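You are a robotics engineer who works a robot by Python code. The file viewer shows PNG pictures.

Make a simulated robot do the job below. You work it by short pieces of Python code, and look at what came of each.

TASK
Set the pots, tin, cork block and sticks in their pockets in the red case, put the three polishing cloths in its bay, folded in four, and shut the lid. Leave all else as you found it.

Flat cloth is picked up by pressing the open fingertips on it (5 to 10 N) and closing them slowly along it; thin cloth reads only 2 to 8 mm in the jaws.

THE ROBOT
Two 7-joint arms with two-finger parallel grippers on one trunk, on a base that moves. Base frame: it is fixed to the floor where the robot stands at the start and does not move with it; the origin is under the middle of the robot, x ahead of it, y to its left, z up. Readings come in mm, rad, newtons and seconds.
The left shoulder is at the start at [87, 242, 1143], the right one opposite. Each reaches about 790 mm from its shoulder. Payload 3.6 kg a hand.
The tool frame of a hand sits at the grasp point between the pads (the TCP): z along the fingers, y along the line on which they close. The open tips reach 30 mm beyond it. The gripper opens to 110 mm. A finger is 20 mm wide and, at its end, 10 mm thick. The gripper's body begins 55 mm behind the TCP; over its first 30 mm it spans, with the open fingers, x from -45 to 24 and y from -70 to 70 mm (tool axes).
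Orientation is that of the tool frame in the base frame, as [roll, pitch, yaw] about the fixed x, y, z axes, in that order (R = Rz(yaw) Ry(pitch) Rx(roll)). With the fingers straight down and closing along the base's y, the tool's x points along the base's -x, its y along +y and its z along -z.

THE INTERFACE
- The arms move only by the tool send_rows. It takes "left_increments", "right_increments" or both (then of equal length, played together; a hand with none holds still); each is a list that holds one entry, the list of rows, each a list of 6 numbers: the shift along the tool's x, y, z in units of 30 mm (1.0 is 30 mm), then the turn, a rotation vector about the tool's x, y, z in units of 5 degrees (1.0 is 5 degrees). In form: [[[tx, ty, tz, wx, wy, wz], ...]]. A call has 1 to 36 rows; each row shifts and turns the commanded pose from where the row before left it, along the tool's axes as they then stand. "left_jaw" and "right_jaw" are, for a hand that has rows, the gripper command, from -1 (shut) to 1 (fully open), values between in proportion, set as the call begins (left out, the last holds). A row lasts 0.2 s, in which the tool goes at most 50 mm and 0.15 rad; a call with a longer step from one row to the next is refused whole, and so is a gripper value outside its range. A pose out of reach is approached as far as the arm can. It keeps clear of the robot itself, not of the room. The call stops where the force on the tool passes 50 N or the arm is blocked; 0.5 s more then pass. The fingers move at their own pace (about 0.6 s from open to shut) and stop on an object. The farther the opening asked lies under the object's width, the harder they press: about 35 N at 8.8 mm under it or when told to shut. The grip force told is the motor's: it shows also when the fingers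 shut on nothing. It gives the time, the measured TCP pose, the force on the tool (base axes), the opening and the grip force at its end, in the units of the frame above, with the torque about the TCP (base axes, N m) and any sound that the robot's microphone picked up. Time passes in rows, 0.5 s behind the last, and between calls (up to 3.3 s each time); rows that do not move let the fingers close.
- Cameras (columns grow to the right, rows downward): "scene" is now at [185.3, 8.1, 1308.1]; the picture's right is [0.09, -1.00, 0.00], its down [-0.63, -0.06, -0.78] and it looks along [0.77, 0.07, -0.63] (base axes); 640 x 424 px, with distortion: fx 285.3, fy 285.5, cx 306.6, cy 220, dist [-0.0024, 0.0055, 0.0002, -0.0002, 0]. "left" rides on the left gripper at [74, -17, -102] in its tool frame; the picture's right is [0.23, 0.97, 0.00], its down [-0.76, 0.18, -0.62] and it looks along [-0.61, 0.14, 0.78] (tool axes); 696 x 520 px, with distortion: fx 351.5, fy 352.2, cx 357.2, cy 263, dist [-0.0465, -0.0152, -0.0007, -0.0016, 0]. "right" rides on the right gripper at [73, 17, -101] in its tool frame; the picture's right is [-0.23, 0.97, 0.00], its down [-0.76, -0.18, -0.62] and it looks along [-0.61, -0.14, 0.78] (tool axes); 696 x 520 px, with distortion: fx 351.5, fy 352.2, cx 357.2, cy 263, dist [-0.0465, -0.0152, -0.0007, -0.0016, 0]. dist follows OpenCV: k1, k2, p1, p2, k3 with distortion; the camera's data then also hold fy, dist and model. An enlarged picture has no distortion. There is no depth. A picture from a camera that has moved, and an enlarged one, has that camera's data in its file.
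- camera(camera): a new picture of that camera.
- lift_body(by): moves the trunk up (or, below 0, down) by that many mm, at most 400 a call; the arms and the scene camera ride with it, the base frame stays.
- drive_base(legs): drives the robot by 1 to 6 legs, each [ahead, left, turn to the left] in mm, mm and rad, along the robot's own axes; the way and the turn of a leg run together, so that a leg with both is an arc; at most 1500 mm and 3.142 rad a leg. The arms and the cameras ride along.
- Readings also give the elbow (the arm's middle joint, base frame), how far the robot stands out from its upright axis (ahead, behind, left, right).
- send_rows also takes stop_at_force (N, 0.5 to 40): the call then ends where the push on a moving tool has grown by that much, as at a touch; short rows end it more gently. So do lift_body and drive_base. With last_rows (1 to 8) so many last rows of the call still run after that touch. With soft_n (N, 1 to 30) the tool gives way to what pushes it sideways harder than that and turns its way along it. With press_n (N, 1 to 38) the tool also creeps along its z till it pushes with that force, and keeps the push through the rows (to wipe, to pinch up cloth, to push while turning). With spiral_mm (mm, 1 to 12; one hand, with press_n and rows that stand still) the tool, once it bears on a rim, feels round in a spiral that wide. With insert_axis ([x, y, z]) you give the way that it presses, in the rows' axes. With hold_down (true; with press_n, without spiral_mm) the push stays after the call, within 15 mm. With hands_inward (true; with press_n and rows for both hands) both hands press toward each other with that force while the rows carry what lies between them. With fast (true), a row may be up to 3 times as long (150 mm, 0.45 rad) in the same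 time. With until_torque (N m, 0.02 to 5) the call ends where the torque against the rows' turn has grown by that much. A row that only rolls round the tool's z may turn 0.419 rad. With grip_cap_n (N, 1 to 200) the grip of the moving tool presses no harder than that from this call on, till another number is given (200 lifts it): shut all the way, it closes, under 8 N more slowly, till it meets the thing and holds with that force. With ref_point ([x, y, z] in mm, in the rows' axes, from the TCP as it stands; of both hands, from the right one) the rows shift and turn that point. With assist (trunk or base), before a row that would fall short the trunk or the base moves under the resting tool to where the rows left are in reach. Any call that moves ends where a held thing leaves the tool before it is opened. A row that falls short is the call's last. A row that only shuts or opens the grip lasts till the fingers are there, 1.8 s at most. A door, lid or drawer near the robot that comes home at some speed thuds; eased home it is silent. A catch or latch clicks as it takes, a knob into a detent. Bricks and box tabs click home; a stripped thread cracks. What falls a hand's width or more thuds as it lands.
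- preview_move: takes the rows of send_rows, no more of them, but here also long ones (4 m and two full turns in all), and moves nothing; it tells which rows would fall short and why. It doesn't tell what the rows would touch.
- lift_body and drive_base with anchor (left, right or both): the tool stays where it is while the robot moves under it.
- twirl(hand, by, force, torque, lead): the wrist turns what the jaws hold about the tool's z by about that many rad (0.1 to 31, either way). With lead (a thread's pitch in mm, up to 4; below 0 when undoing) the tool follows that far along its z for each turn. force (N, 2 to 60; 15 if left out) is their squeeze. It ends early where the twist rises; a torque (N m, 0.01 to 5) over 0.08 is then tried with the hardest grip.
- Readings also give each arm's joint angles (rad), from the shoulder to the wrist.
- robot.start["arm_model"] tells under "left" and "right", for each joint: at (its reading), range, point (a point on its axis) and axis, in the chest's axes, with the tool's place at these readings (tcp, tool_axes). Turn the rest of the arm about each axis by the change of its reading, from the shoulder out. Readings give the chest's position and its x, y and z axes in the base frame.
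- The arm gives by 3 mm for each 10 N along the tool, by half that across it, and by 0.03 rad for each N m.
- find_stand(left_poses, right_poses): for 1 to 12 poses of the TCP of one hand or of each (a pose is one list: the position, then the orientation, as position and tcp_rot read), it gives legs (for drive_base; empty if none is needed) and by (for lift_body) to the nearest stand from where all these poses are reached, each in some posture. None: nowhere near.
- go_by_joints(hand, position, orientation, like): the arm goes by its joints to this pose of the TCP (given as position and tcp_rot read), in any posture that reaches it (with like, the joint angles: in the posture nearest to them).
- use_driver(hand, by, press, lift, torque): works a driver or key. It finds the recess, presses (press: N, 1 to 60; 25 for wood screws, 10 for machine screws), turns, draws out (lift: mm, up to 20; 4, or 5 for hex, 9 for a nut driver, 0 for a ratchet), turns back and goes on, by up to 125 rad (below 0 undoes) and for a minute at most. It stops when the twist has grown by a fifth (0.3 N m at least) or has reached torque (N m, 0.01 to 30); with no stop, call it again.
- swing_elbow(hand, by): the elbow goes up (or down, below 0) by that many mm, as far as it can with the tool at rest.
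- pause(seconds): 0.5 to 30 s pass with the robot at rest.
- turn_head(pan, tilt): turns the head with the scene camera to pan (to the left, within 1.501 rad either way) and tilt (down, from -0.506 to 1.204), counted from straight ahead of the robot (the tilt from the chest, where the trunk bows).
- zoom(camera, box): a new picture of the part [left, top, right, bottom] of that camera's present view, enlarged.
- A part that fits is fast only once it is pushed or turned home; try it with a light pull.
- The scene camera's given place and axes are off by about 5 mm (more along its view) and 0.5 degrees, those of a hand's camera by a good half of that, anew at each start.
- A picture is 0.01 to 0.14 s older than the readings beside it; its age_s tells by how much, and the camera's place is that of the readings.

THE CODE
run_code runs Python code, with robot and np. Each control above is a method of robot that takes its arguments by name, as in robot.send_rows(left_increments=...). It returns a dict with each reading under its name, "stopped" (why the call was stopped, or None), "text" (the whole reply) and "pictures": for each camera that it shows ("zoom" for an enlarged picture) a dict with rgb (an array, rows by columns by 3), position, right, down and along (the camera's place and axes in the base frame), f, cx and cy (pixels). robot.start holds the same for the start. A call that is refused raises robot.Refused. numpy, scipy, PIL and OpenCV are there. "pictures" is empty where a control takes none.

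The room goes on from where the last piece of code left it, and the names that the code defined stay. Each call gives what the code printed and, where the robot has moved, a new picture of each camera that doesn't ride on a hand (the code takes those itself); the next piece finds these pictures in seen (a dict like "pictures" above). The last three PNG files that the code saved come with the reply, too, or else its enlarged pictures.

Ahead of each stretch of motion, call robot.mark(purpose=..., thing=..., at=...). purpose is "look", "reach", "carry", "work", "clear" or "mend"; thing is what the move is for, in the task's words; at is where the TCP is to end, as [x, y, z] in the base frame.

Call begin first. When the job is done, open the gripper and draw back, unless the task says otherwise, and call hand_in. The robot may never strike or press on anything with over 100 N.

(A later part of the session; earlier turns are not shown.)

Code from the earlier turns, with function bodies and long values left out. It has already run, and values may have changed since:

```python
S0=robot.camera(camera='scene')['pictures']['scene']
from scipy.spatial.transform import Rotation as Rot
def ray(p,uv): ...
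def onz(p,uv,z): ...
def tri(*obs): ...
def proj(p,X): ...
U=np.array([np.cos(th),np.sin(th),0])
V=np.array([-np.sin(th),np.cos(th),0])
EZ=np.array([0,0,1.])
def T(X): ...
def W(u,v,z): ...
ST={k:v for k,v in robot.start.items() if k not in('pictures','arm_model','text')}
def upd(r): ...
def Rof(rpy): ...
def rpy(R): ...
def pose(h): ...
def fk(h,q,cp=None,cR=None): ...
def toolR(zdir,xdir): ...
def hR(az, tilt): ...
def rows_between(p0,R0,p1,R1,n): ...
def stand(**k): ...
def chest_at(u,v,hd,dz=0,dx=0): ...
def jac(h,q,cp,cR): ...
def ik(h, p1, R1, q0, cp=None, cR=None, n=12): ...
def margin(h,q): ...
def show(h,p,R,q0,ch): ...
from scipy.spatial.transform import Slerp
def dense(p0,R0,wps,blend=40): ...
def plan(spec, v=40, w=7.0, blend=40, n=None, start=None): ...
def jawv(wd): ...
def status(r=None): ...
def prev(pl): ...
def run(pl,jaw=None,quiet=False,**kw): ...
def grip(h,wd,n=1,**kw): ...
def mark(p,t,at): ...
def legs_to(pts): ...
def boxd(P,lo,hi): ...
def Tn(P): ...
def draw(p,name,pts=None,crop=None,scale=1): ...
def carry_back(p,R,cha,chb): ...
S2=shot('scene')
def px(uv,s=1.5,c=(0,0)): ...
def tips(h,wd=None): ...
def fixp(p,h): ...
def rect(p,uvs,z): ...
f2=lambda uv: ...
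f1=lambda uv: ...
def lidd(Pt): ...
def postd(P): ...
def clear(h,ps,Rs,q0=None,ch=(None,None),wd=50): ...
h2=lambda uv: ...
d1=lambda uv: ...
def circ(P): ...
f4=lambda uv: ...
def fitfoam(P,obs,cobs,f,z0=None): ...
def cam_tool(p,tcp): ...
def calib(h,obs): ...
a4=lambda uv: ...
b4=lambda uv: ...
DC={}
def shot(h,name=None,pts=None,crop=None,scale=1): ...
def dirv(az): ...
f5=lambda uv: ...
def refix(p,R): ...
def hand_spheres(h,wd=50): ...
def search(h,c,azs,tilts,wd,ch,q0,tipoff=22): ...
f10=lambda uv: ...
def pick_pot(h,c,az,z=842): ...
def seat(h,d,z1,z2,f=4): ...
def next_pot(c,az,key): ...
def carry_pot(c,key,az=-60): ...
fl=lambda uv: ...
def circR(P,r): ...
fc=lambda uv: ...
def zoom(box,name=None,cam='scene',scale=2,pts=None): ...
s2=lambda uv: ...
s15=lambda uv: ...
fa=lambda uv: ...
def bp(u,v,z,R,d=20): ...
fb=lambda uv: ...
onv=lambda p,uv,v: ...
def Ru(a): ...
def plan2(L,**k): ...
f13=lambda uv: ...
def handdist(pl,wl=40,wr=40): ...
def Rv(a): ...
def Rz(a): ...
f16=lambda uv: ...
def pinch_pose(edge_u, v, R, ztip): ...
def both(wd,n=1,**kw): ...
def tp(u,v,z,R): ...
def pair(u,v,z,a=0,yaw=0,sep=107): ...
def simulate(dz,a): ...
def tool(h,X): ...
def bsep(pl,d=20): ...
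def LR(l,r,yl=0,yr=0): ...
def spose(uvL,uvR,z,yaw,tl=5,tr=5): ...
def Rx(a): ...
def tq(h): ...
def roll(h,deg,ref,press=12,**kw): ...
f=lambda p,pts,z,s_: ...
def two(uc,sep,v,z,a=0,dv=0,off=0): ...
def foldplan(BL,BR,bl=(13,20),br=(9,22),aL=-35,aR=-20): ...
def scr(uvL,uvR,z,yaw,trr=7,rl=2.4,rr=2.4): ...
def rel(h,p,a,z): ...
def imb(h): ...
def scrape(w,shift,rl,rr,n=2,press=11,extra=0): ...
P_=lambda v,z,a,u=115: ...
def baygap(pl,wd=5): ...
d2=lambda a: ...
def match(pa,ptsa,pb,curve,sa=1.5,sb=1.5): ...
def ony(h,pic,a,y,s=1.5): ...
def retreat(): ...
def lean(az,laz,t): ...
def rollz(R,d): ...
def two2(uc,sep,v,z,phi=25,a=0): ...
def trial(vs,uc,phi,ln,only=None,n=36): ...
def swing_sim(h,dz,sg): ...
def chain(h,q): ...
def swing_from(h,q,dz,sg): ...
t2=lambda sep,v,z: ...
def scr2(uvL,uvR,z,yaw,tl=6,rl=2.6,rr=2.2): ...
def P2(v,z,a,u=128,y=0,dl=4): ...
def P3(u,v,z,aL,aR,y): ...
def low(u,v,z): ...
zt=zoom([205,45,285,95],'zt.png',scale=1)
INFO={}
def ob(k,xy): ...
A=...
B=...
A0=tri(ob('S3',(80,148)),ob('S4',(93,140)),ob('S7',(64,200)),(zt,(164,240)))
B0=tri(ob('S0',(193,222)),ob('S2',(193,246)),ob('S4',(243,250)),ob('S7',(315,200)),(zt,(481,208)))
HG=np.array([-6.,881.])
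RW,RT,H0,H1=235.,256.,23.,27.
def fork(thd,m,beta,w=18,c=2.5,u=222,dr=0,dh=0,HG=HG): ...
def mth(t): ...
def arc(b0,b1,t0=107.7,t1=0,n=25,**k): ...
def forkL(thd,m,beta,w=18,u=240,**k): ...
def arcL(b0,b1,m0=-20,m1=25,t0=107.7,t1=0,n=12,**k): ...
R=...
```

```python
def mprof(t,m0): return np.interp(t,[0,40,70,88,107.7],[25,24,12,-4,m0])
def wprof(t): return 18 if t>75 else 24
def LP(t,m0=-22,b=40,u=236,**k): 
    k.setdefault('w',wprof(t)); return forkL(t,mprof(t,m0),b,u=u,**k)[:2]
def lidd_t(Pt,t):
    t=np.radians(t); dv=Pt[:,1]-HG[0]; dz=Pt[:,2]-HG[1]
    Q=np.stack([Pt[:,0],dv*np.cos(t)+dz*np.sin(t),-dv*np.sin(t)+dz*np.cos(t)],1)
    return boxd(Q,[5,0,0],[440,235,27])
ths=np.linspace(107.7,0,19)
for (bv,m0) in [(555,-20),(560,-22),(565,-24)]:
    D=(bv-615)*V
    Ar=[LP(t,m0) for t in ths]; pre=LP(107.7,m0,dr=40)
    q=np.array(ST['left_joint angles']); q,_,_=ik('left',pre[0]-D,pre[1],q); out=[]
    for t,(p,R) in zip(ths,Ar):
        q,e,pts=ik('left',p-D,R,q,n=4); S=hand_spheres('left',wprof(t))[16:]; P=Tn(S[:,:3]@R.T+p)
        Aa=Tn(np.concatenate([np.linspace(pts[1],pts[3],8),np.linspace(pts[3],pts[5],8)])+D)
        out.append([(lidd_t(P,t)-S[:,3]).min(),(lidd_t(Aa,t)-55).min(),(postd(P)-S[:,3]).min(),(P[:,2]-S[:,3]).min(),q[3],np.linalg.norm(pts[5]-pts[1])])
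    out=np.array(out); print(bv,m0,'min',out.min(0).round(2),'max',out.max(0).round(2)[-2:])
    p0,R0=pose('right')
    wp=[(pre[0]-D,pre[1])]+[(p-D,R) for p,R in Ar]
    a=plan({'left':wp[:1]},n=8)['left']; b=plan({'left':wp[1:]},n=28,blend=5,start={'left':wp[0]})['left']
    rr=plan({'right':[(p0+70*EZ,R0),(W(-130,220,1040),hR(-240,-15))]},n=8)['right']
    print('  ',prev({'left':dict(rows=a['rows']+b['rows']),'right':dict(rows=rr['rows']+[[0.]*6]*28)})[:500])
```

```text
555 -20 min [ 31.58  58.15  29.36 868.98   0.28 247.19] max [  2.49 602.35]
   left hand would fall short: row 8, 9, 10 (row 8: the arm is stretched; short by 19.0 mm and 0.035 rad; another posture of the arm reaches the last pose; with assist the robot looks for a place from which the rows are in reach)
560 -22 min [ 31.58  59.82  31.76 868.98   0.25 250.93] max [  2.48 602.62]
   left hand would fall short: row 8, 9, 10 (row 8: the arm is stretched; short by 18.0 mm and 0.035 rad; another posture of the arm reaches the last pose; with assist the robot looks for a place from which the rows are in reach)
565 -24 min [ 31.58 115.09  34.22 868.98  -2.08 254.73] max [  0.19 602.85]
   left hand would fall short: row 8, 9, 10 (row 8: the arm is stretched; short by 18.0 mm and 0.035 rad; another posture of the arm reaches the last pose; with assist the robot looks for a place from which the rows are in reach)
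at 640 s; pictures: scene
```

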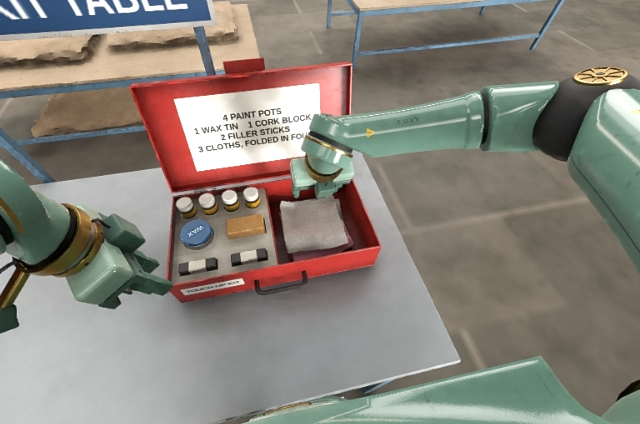

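```python
def mk(m0,mm,b0,b1,b2,u0=240,u1=236):
    def LP(t,up=0,**k):
        m=np.interp(t,[0,45,70,88,107.7],[25,mm,mm/2,-4,m0]); b=np.interp(t,[0,45,107.7],[b2,b1,b0]); k.setdefault('w',wprof(t))
        p,R=forkL(t,m,b,u=np.interp(t,[0,107.7],[u1,u0]),**k)[:2]
        return p+up*(Ru(m+t-90)@EZ),R
    return LP
def test(bu,bv,LP,verbose=True):
    D=(bv-615)*V+(bu-244)*U
    Ar=[LP(t) for t in ths]; pre=LP(107.7,up=36)
    q=np.array(ST['left_joint angles']); q,_,pts=ik('left',pre[0]-D,pre[1],q); out=[]; sw0=np.linalg.norm(pts[5]-pts[1])
    for t,(p,R) in zip(ths,Ar):
        q,e,pts=ik('left',p-D,R,q,n=4); S=hand_spheres('left',wprof(t))[16:]; P=Tn(S[:,:3]@R.T+p)
        Aa=Tn(np.concatenate([np.linspace(pts[1],pts[3],8),np.linspace(pts[3],pts[5],8)])+D)
        out.append([(lidd_t(P,t)-S[:,3]).min(),(lidd_t(Aa,t)-55).min(),(postd(P)-S[:,3]).min(),q[3],np.linalg.norm(pts[5]-pts[1])])
    out=np.array(out)
    p0,R0=pose('right')
    back=(Ar[-1][0]-40*(Ru(-65)@-EZ),Ar[-1][1])
    wp=[(pre[0]-D,pre[1])]+[(p-D,R) for p,R in Ar+[back]]
    a=plan({'left':wp[:1]},n=8)['left']; b=plan({'left':wp[1:]},n=28,blend=5,start={'left':wp[0]})['left']
    rr=plan({'right':[(p0+70*EZ,R0),(W(-130,220,1040),hR(-240,-15))]},n=8)['right']
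    print(bu,bv,'sw0',round(sw0),'min',out.min(0).round(2),'max',out.max(0).round(2)[-2:],'|',prev({'left':dict(rows=a['rows']+b['rows']),'right':dict(rows=rr['rows']+[[0.]*6]*28)})[:170])
for bu,bv,args in [(244,546,(-22,26,42,35,40)),(244,550,(-23,28,42,35,40)),(244,555,(-25,28,42,35,42)),(244,550,(-23,28,42,42,42)),(265,548,(-23,26,42,40,45)),(244,560,(-27,26,42,40,42))]:
    print(args,end=' '); test(bu,bv,mk(*args))
```

```text
(-22, 26, 42, 35, 40) 244 546 sw0 591 min [ 27.57  53.04  31.59   0.59 239.95] max [  2.52 591.26] | left hand would fall short: row 27, 28, 30, 35, 36 (row 27: joint 4 at its end (1 is at the shoulder); short by 5.0 mm and 0.017 rad; the last pose is in reach with the t
(-23, 28, 42, 35, 40) 244 550 sw0 592 min [ 27.38  53.16  32.77   0.57 243.93] max [  2.51 592.38] | left hand would fall short: row 35, 36 (row 35: the arm would meet the robot's body; short by 13.0 mm and 0.0 rad; the last pose is in reach with the trunk moved by 50.0 
(-25, 28, 42, 35, 42) 244 555 sw0 590 min [ 26.79  54.77  35.24   0.58 247.99] max [  2.49 591.62] | left hand would fall short: row 35, 36 (row 35: the arm would meet the robot's body; short by 6.0 mm and 0.0 rad; the last pose is in reach with the trunk moved by 50.0 m
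(-23, 28, 42, 42, 42) 244 550 sw0 592 min [ 25.91  50.77  32.77   0.57 246.64] max [  2.5  592.38] | left hand would fall short: row 35, 36 (row 35: the arm would meet the robot's body; short by 9.0 mm and 0.0 rad; the last pose is in reach with the trunk moved by 50.0 m
(-23, 26, 42, 40, 45) 265 548 sw0 594 min [ 19.61  50.96  32.77   0.53 253.96] max [  2.47 594.35] | left hand would fall short: row 36 (row 36: the arm would meet the robot's body; short by 10.0 mm and 0.0 rad; the last pose is in reach with the trunk moved by 50.0 mm; 
(-27, 26, 42, 40, 42) 244 560 sw0 588 min [ 26.61  56.14  37.81   0.59 252.31] max [  2.48 590.83] | every row is in reach
at 640 s; pictures: scene
```

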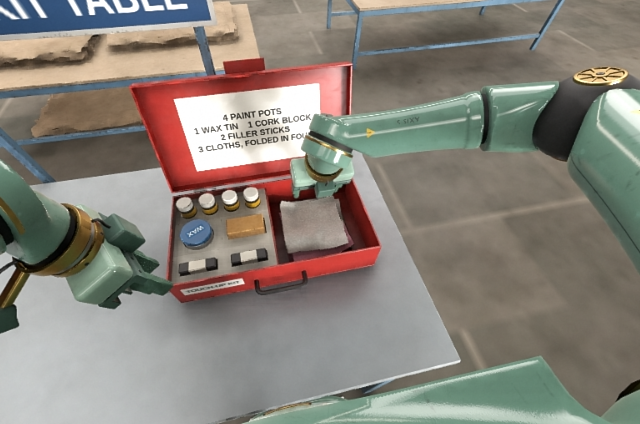

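```python
LP=mk(-23,28,42,42,42)
D=(552-615)*V
pre=LP(107.7,up=36); p0,R0=pose('right'); pl0,Rl0=pose('left')
Rm=Slerp([0,1],Rot.from_matrix([Rl0,pre[1]]))(0.55).as_matrix()
pl=plan({'left':[(W(335,130,1150),Rm),(pre[0]-D,pre[1])],'right':[(p0+75*EZ+15*V,R0),(W(-130,220,1040),hR(-240,-15))]},v=40,w=6,blend=60)
print(len(pl['left']['rows']),T(pre[0]).round(),handdist(pl,34,76)); txt=prev(pl); print(txt[:200])
ql=clear('left',pl['left']['p'],pl['left']['R'],wd=34); qr=clear('right',pl['right']['p'],pl['right']['R'],wd=76); print(ql.round(2),qr.round(2))
cp_=np.array(ST['chest position']); cR_=np.array(ST['chest axes']).T
for s in (0.5,1):
    clear('left',[pl['left']['p'][-1]+s*D],[pl['left']['R'][-1]],ql,(cp_+s*D,cR_),wd=18); clear('right',[pl['right']['p'][-1]+s*D],[pl['right']['R'][-1]],qr,(cp_+s*D,cR_),wd=76)
print(legs_to([(244,552,-90.9)]))
```

```text
11 [ 253. -100. 1171.] 194
every row is in reach
left lid/hand 42 lid/arm 159 case 132 table 213 post 99 | J4 margin 0.05 err 0
right lid/hand 80 lid/arm 172 case 26 table 110 post 278 | J4 margin 0.35 err 0
[ 1.53 -0.08 -0.34  0.54  1.68 -1.97 -0.54] [ 1.9   1.46 -1.9   2.15 -2.06  1.44 -0.25]
left lid/hand 25 lid/arm 151 case 268 table 347 post 68 | J2 margin 0.32 err 0
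right lid/hand 226 lid/arm 312 case 161 table 214 post 474 | J4 margin 0.36 err 0
left lid/hand 21 lid/arm 142 case 276 table 347 post 36 | J2 margin 0.32 err 0
right lid/hand 201 lid/arm 286 case 161 table 214 post 454 | J4 margin 0.36 err 0
[[63.2917683421327, 1.2277955213831333, -0.0008405839192540121]]
at 640 s; pictures: scene
```

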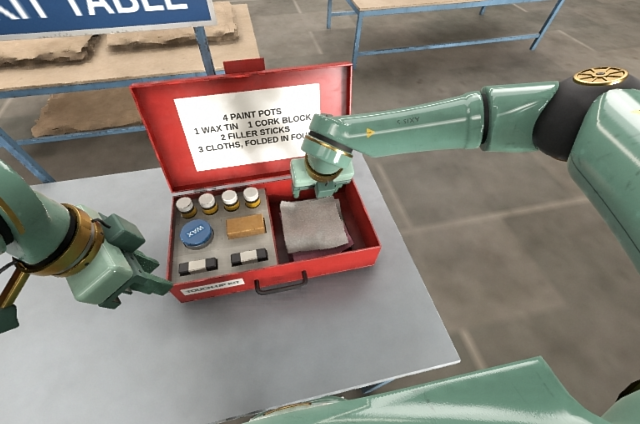

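```python
mark('reach','lid',pre[0])
r=run(pl,jaw={'left':18})
def shot(h):
    p=dict(robot.camera(camera=h)['pictures'][h]); p['position']=np.array(p['position'])+pose(h)[1]@DC[h]; return p
if not r.get('stopped'):
    La=shot('left'); Laz=zoom([200,110,500,334],'laz.png','left',1.5)
    r=upd(robot.drive_base(legs=[[63,0,0]])); status(r)
    Lb=shot('left'); draw(Lb,'lb.png',scale=1.5); Lbz=zoom([200,110,500,334],'lbz.png','left',1.5)
print(DC)
```

```text
left T [ 252.9  -36.7 1171.1] F [-2.1, 0.6, 0.5] w 17.8 g 0.1 q [1.52, -0.08, -0.33, 0.55, 1.67, -1.99, -0.53] elb [ 444.  248. 1231.]
right T [-129.9  219.2 1039.9] F [-0.5, 0.7, 0.5] w 76.6 g 0.0 q [1.86, 1.46, -1.86, 2.15, -2.07, 1.44, -0.25] elb [-311.  504. 1252.]
base [244. 615.] -90.9 chest [659.6, 702.5, 1249.8]
>> left joints allow a turn about the tool's z of: [2.443, -3.491]
>> right joints allow a turn about the tool's z of: [3.142, -2.618]
left T [ 252.4  -99.4 1171.9] F [-1.5, 0.3, 0.9] w 17.8 g 0.0 q [1.52, -0.08, -0.33, 0.55, 1.67, -1.98, -0.53] elb [ 443.  183. 1231.]
right T [-131.   157.  1041.2] F [-0.7, 0.8, 0.4] w 76.6 g 0.1 q [1.87, 1.46, -1.86, 2.15, -2.07, 1.45, -0.25] elb [-312.  441. 1252.]
base [240. 553.] -90.6 chest [666.7, 640.7, 1249.8]
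{'right': array([ 3.94, -0.53, -5.79]), 'left': array([-0.29, -1.1 ,  3.25])}
at 644 s; pictures: scene, laz.png, lb.png, lbz.png
```

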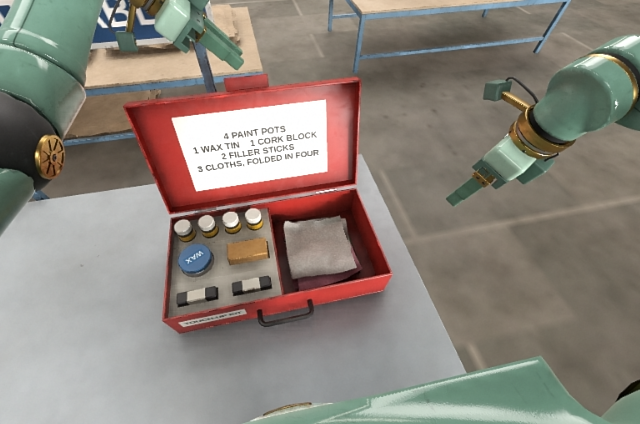

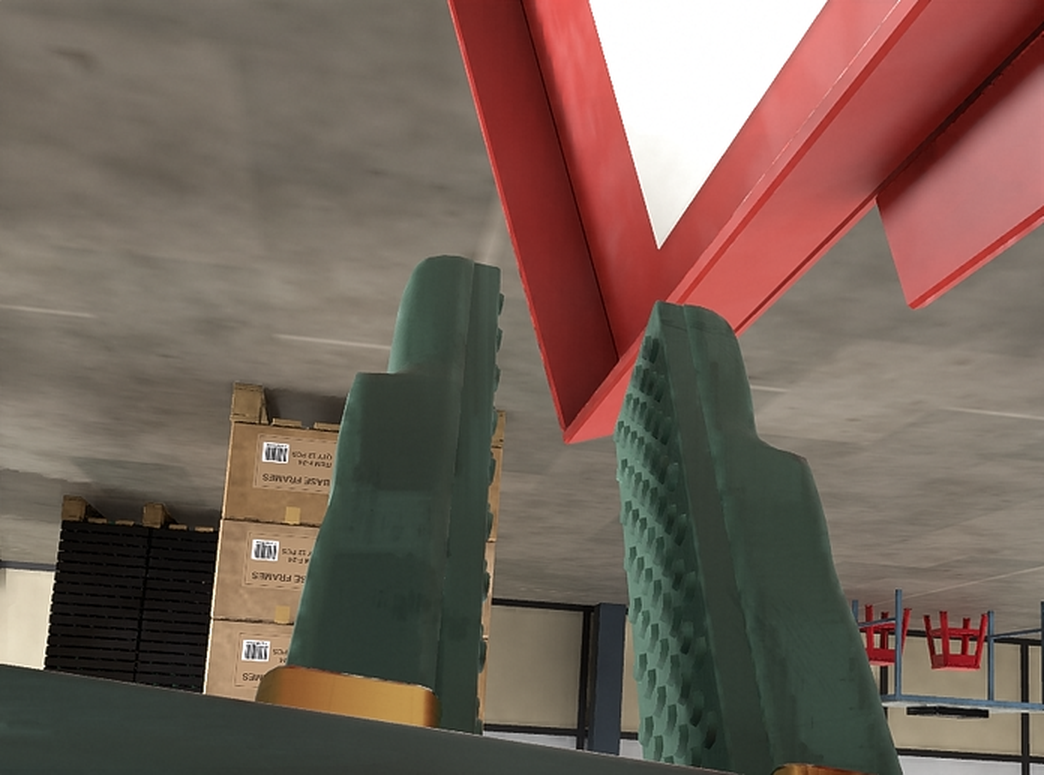

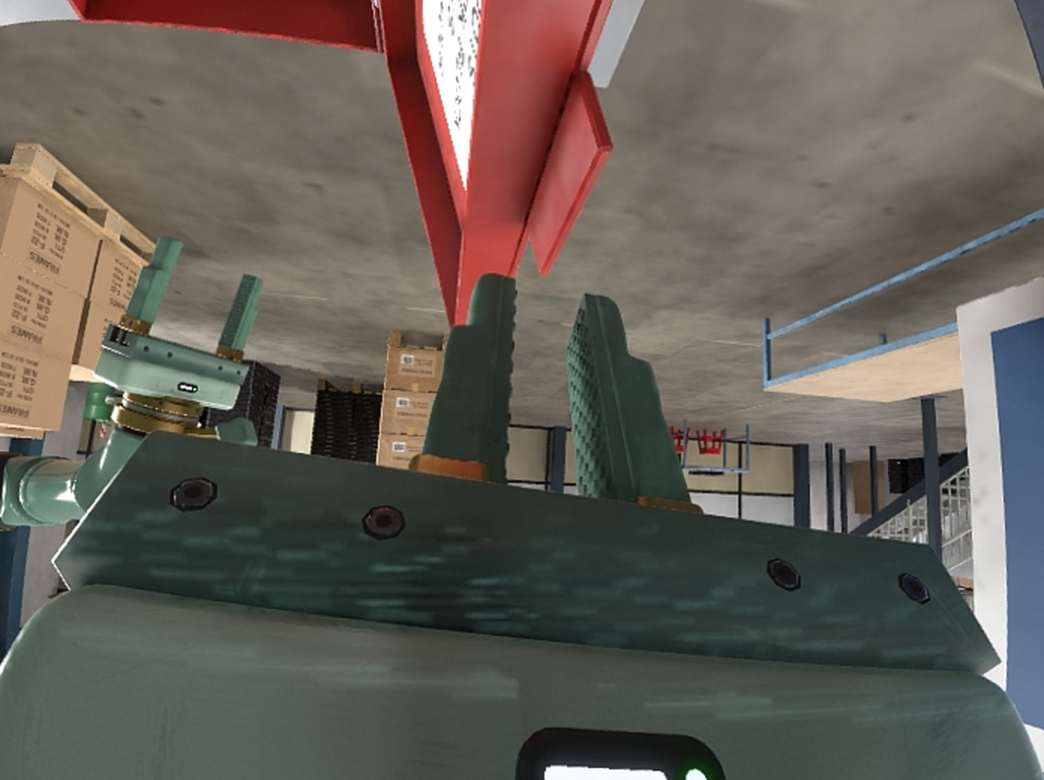

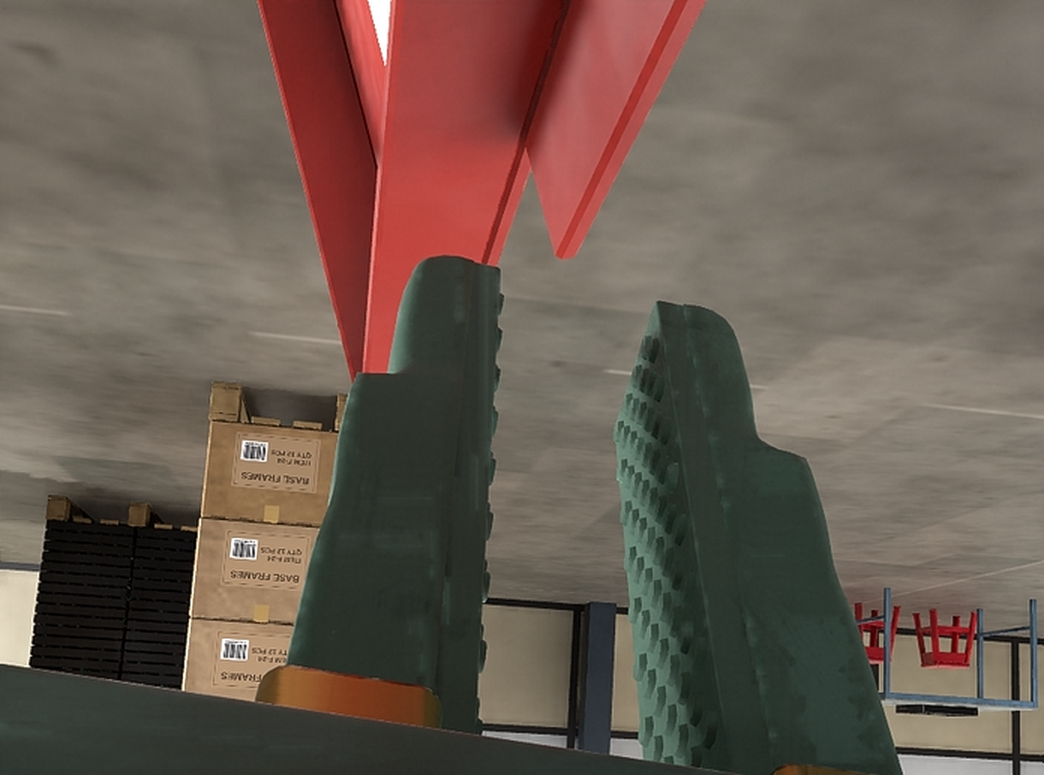

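```python
def onu(p,uv,u):
    o,d=ray(p,uv); return o+d*(u-T(o)[0])/(d@U)
for n,a,b in [('far top in',(908,303),(555,256)),('far top out',(915,309),(574,258)),('far base',(877,198),(527,150))]:
    X,e=tri((Laz,px(a)),(Lbz,px(b))); print(n,T(X).round(1),e)
for u in (256,260,264):
    print(u,[T(onu(Lb,px(a),u)).round(1).tolist() for a in [(600,151),(612,148),(578,73),(588,70)]])
# fingertip edges seen vs. model
p,R=pose('left'); tips=[p+R@np.array([10,s*8.9,30]) for s in(-1,1)]
print([ (np.array(x)*1.5).round() for x in proj(Lbz,tips)], 'seen (500,267) (657,301)')
print('tip corners',[T(p+R@np.array([x,s*8.9,30])).round(1).tolist() for x in(10,-10) for s in(-1,1)])
Lc=zoom([340,20,460,110],'lc.png','left',1.5)
```

```text
far top in [ 186.  -108.6 1117.3] [0.5, 0.5]
far top out [ 180.5 -112.8 1115.4] [0.0, 0.0]
far base [ 185.  -102.9 1098.4] [0.8, 0.8]
256 [[256.0, -111.0, 1111.8], [256.0, -114.1, 1110.4], [256.0, -104.2, 1090.0], [256.0, -106.9, 1088.5]]
260 [[260.0, -109.9, 1114.7], [260.0, -112.9, 1113.3], [260.0, -103.3, 1093.6], [260.0, -105.9, 1092.1]]
264 [[264.0, -108.8, 1117.6], [264.0, -111.7, 1116.2], [264.0, -102.5, 1097.2], [264.0, -105.0, 1095.8]]
[array([496., 265.]), array([642., 296.])] seen (500,267) (657,301)
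tip corners [[239.8, -93.2, 1142.2], [239.9, -110.9, 1143.8], [224.9, -92.1, 1155.5], [225.0, -109.8, 1157.1]]
at 644 s; pictures: lc.png
```

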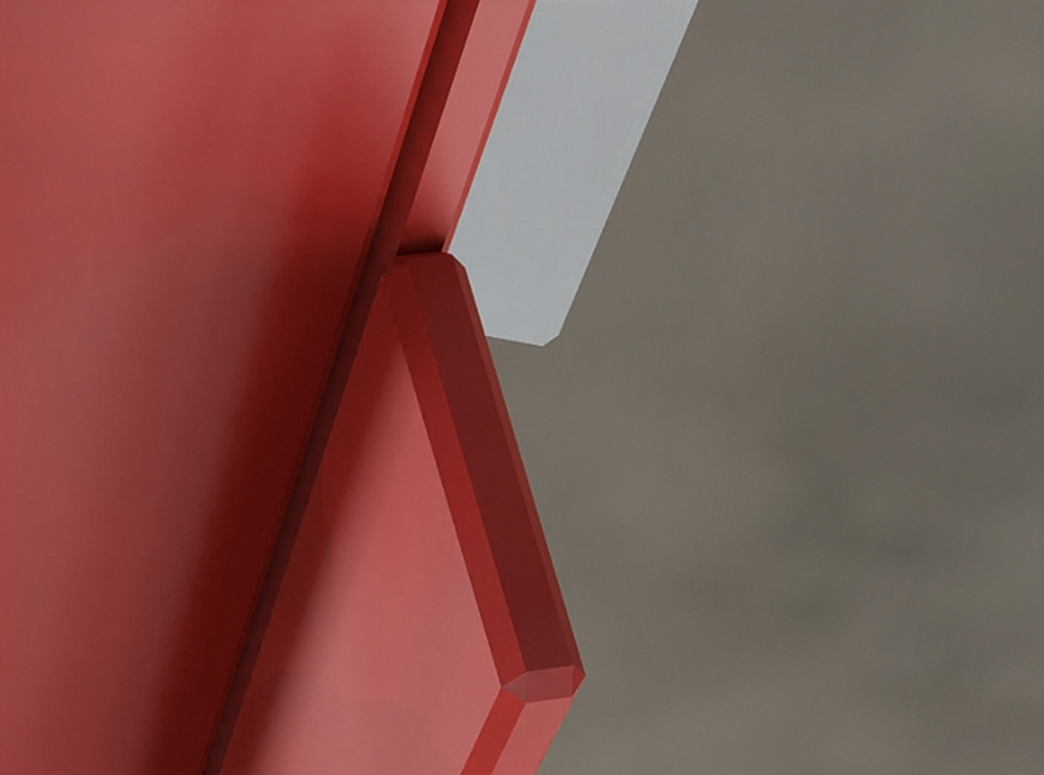

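```python
RW,RT,H0,H1=235.4,256.,25.2,28.8
g=LP(107.7,dr=-1); p,R=g
print(T(p).round(1),'tips',[T(p+R@np.array([10,y,30])).round(1).tolist() for y in(-19,-9,9)])
pl=plan({'left':[g]},v=14); print(len(pl['left']['rows']),prev(pl)[:150])
mark('reach','lid',g[0])
r=run(pl,stop_at_force=5)
Ld=zoom([240,110,480,290],'ld.png','left',1.5)
```

```text
[ 252.6 -104.8 1134. ] tips [[240.0, -88.5, 1103.3], [240.0, -98.5, 1104.3], [240.0, -116.4, 1105.9]]
4 every row is in reach
left T [ 252.1 -105.4 1133. ] F [-1.6, 0.1, 0.4] w 17.8 g 0.0 q [1.48, -0.08, -0.34, 0.51, 1.62, -1.9, -0.64] elb [ 442.  184. 1217.]
right T [-131.1  156.  1040.6] F [-0.3, 0.8, 0.1] w 76.6 g 0.0 q [1.86, 1.47, -1.86, 2.15, -2.07, 1.45, -0.25] elb [-312.  441. 1252.]
base [240. 553.] -90.6 chest [666.6, 639.7, 1249.7]
>> left joints allow a turn about the tool's z of: [2.269, -3.665]
at 646 s; pictures: scene, ld.png
```

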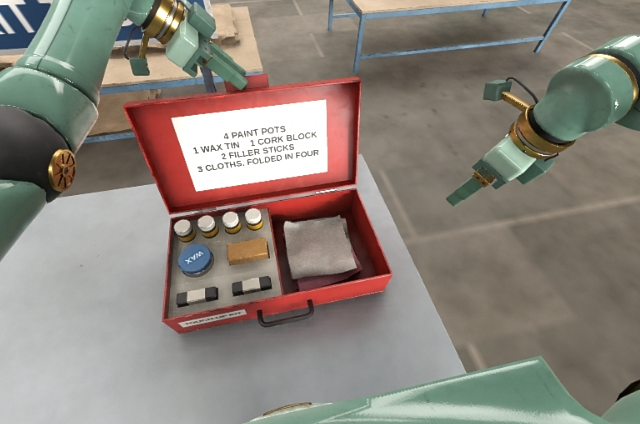

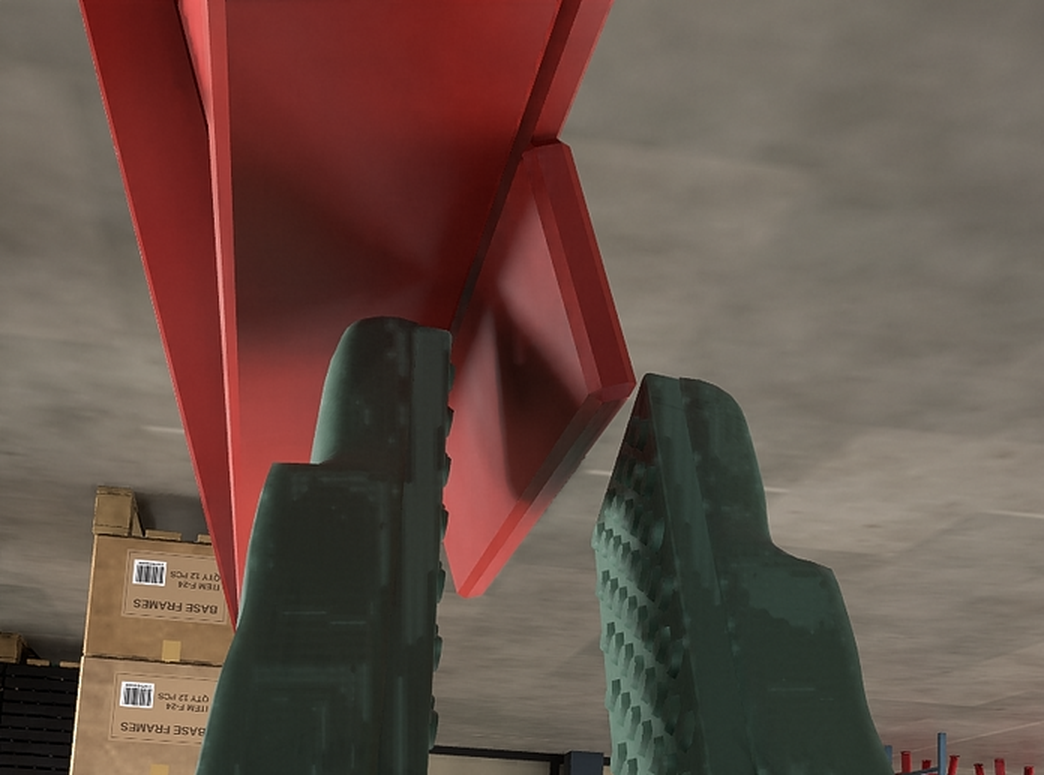

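```python
wp=[LP(t,dr=d) for t,d in [(104,-1.5),(100,-1.5),(96,-1),(92,-0.5)]]
pl=plan({'left':wp},v=16,blend=8); print(len(pl['left']['rows']),prev(pl)[:150])
mark('work','lid',LP(0)[0])
r=run(pl,stop_at_force=10)
Le=zoom([240,110,480,290],'le.png','left',1.5)
```

```text
6 every row is in reach
left T [ 252.3  -39.6 1148.8] F [-1.0, -1.1, 0.5] w 17.8 g 0.5 q [1.22, 0.03, -0.39, 1.19, 1.82, -2.15, -0.15] elb [ 475.  201. 1136.]
right T [-131.   155.8 1040.6] F [-0.5, 0.9, 0.3] w 76.6 g 0.2 q [1.86, 1.47, -1.86, 2.15, -2.07, 1.45, -0.25] elb [-312.  441. 1252.]
base [240. 553.] -90.6 chest [666.8, 639.6, 1249.7]
>> left joints allow a turn about the tool's z of: [2.793, -3.316]
at 649 s; pictures: scene, le.png
```

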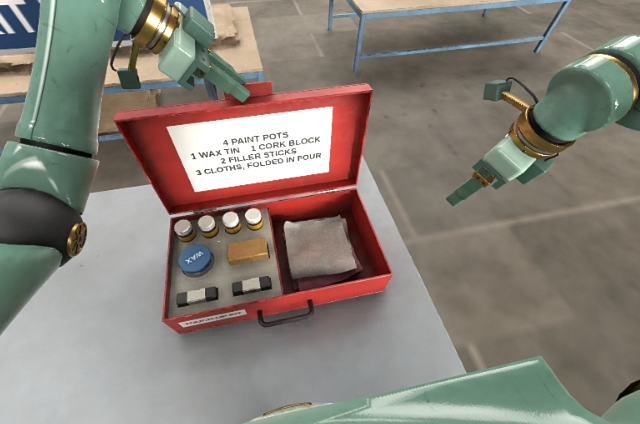

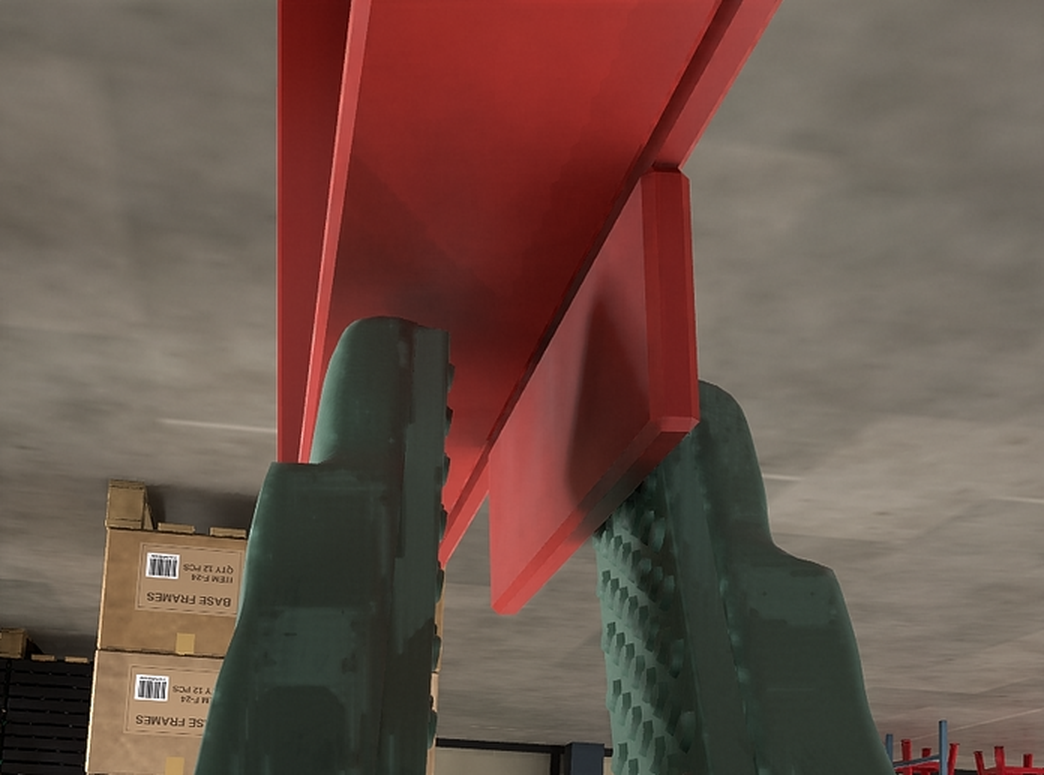

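```python
def lidc(X):
    v,z=T(X)[1:]-HG; return round(float(np.hypot(v,z)),1),round(float(np.degrees(np.arctan2(z,v))),1)
print('top outer now',lidc(onu(Le,px((696,424)),264)),'before',lidc(onu(Ld,px((634,388)),264)))
wp=[LP(t,w=24,dr=np.interp(t,[0,90],[1.5,0])) for t in np.linspace(88,8,21)]
pl=plan({'left':wp},v=26,w=5,blend=8); print(len(pl['left']['rows'])); txt=prev(pl); print(txt[:250])
rr=[lidc(p+R@np.array([10,-12,30]))[0] for p,R in zip(pl['left']['p'],pl['left']['R'])]; print(rr)
if txt.startswith('every'):
    r=run(pl,jaw={'left':24})
    Lf=zoom([240,110,480,290],'lf.png','left',1.5); draw(shot('left'),'lg.png',scale=1.5)
```

```text
top outer now (257.3, 100.2) before (257.9, 114.2)
17
every row is in reach
[239.0, 238.9, 238.3, 238.4, 238.4, 238.5, 238.6, 238.7, 238.8, 238.8, 238.9, 239.0, 239.1, 239.1, 239.2, 239.3, 239.4, 239.6]
left T [249.  247.7 952.8] F [-3.0, -0.1, -2.2] w 24.1 g 1.0 q [-0.22, 0.36, -0.67, 2.4, 0.38, -0.92, -0.97] elb [573. 564. 958.]
right T [-131.1  156.3 1040.7] F [-0.5, 1.0, 0.4] w 76.6 g 0.1 q [1.86, 1.46, -1.86, 2.15, -2.07, 1.45, -0.25] elb [-312.  441. 1252.]
base [240. 553.] -90.6 chest [666.5, 640.1, 1250.0]
>> left joints allow a turn about the tool's z of: [4.363, -0.873]
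at 653 s; pictures: scene, lf.png, lg.png
```

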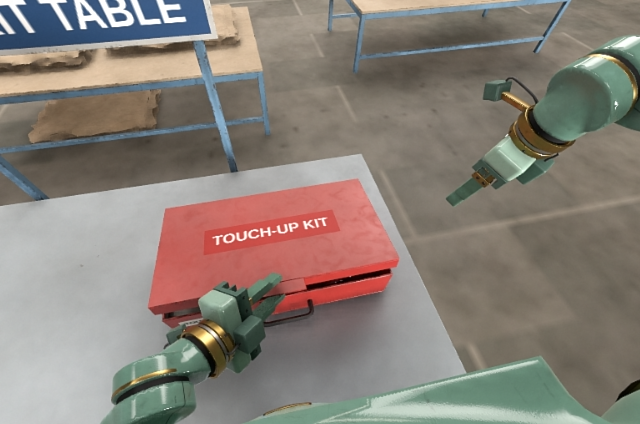

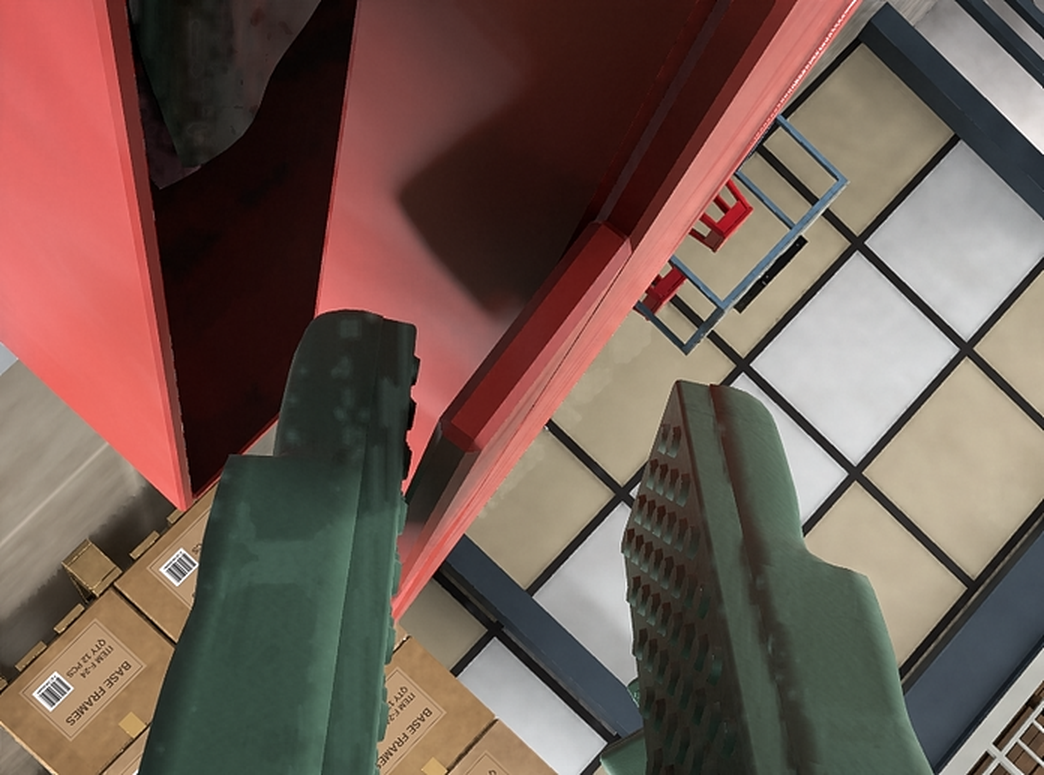

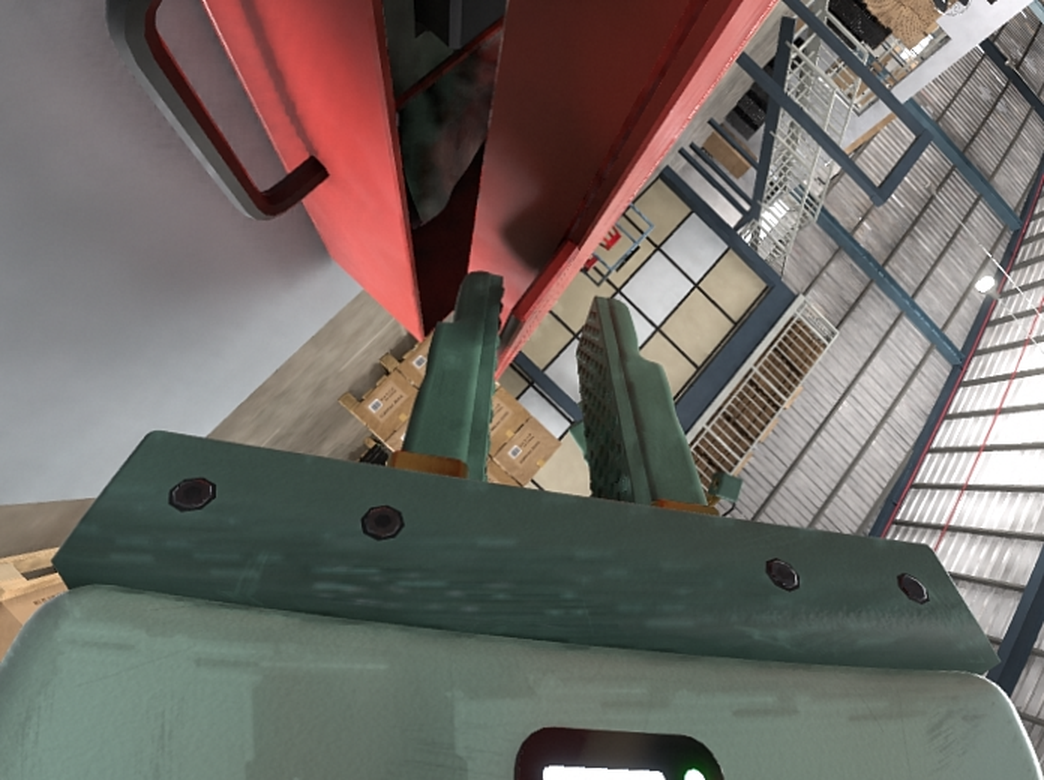

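```python
print('tab tip outer',T(onu(Lf,px((470,452)),264)).round(1),lidc(onu(Lf,px((470,452)),264)),'base outer',T(onu(Lf,px((631,240)),264)).round(1))
for z in (877,879,881): print('rim',z,[T(onz(Lf,px(a),z)).round(1).tolist() for a in [(112,0),(150,260),(180,500)]])
p,R=pose('left'); print('tips now',[T(p+R@np.array([10,y,30])).round(1).tolist() for y in(-22,-12,12)])
for t in (0,-1,-2):
    p,R=LP(t,w=24,dr=1.5); print(t,T(p).round(1),[T(p+R@np.array([10,y,30])).round(1).tolist() for y in(-22,-12,12)])
```

```text
tab tip outer [264.  243.9 941.4] (257.1, 13.6) base outer [264.  222.5 938.7]
rim 877 [[220.8, 221.4, 877.0], [155.2, 222.3, 877.0], [22.6, 225.4, 877.0]]
rim 879 [[224.8, 222.9, 879.0], [160.9, 223.7, 879.0], [31.9, 226.8, 879.0]]
rim 881 [[228.8, 224.4, 881.0], [166.7, 225.2, 881.0], [41.2, 228.1, 881.0]]
tips now [[236.3, 236.0, 918.4], [236.3, 230.4, 926.7], [236.2, 217.1, 946.6]]
0 [248.6 254.6 916. ] [[236.0, 237.6, 883.9], [236.0, 233.4, 892.9], [236.0, 223.3, 914.7]]
-1 [248.6 255.2 911.5] [[236.0, 237.6, 879.6], [236.0, 233.6, 888.7], [236.0, 223.8, 910.7]]
-2 [248.6 255.7 906.9] [[236.0, 237.6, 875.4], [236.0, 233.7, 884.6], [236.0, 224.3, 906.7]]
at 653 s; pictures: none, as the robot has not moved
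```

```python
wp=[LP(t,w=24,dr=1.0) for t in (6,4,2,0,-2,-3.5)]
pl=plan({'left':wp},v=5,blend=3); print(len(pl['left']['rows'])); txt=prev(pl); print(txt[:250])
if txt.startswith('every'):
    r=run(pl,stop_at_force=12)
    Lh=zoom([240,110,480,290],'lh.png','left',1.5); draw(shot('left'),'li.png',scale=1.5); zs=zoom([140,240,410,350],'zs.png',scale=2)
```

```text
12
every row is in reach
left T [248.5 254.7 910.1] F [-1.7, -0.9, 3.2] w 24.1 g 1.0 q [-0.32, 0.38, -0.69, 2.2, 0.06, -0.39, -1.16] elb [580. 591. 968.]
right T [-130.9  156.4 1040.8] F [-0.4, 0.8, 0.6] w 76.6 g 0.0 q [1.86, 1.46, -1.86, 2.15, -2.07, 1.45, -0.25] elb [-312.  441. 1252.]
base [240. 553.] -90.6 chest [666.7, 640.2, 1249.9]
STOPPED stopped in row 12 (left hand): the force on the tool changed by as much as was asked; the commanded pose now lies on the row's line, as far along as the tool got
>> left joints allow a turn about the tool's z of: [4.363, -2.269]
>> heard: thud
>> stopped in row 12 (left hand): the force on the tool changed by as much as was asked; the commanded pose now lies on the row's line, as far along as the tool got
at 656 s; pictures: scene, lh.png, li.png, zs.png
```

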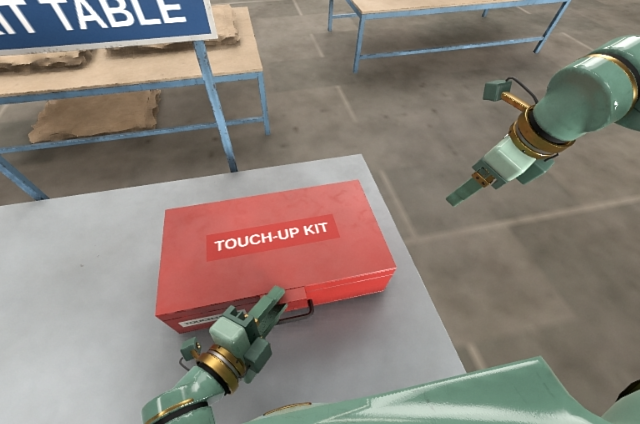

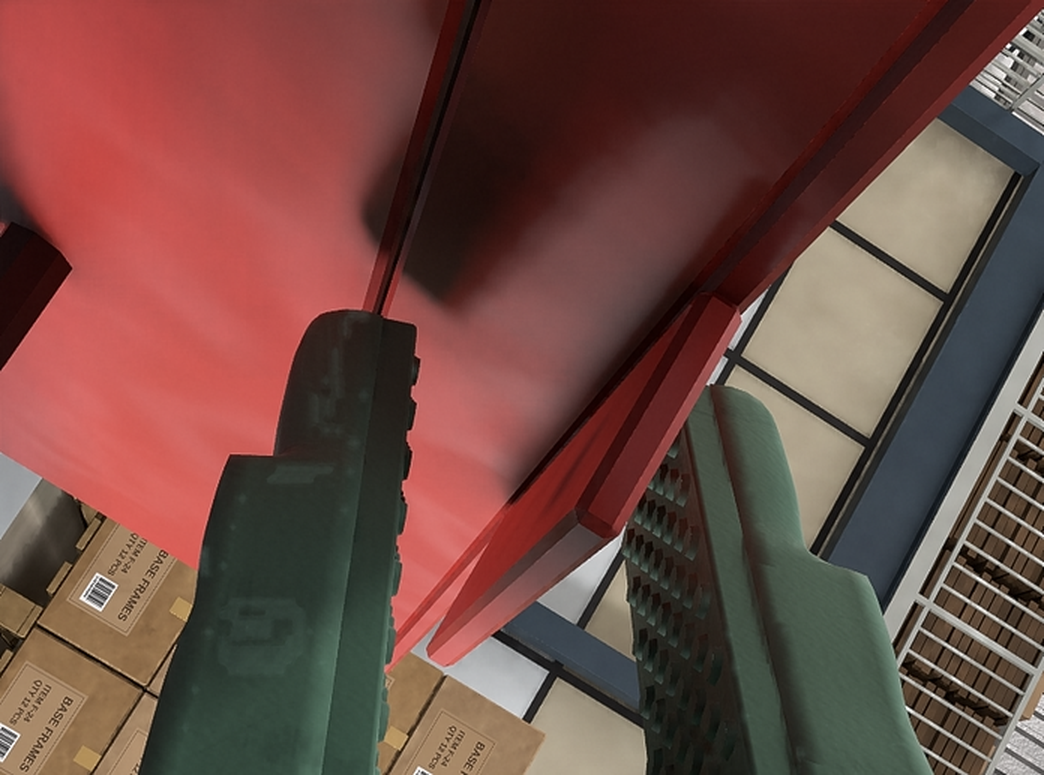

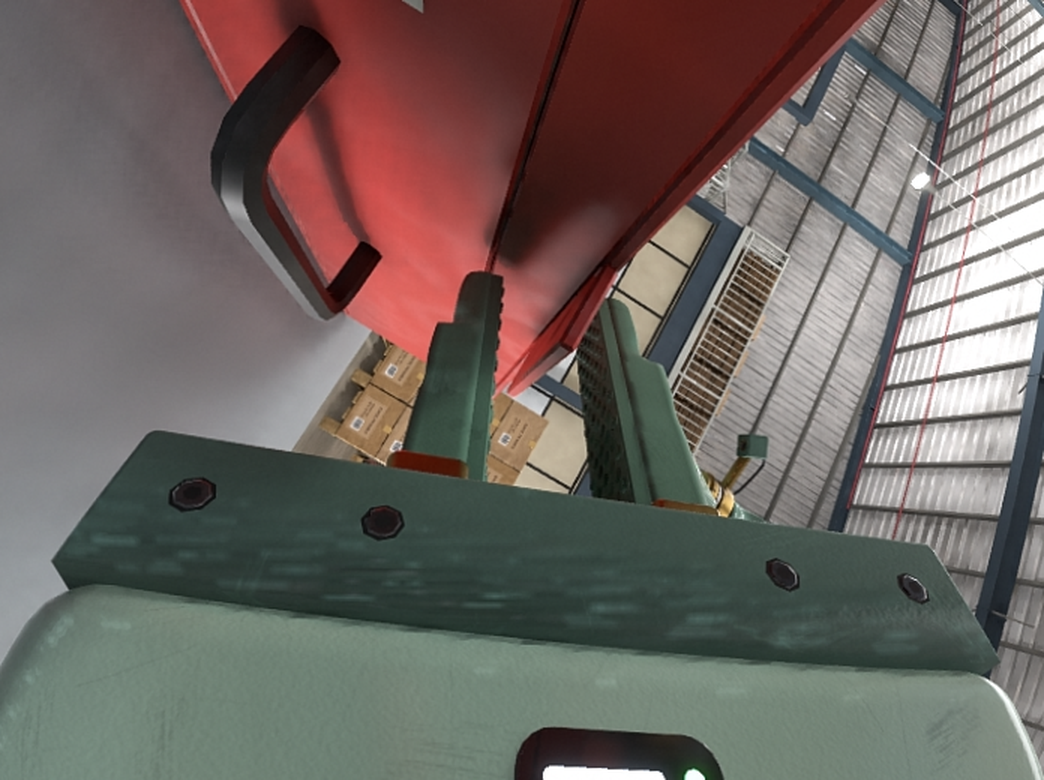

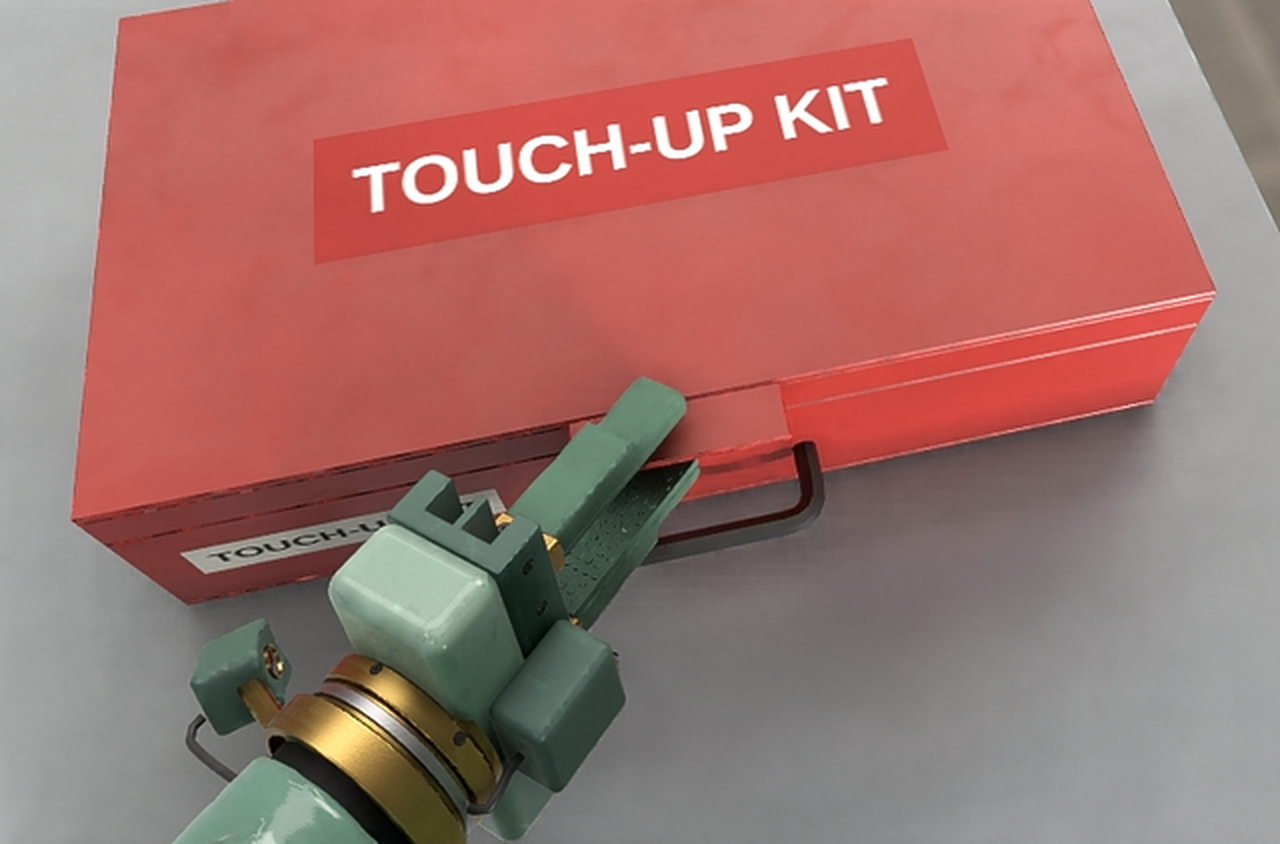

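```python
Ra=shot('right'); draw(Ra,'ra.png',scale=1.5)
pts=[W(5,0,880),W(5,229,880)]; uv=np.array(proj(Ra,pts)); print(uv.round())
zs2=zoom([350,240,410,300],'zs2.png',scale=1.5); zs3=zoom([145,300,205,340],'zs3.png',scale=1.5)
```

```text
[[ 246. -112.]
 [ 193.  208.]]
at 656 s; pictures: ra.png, zs2.png, zs3.png
```

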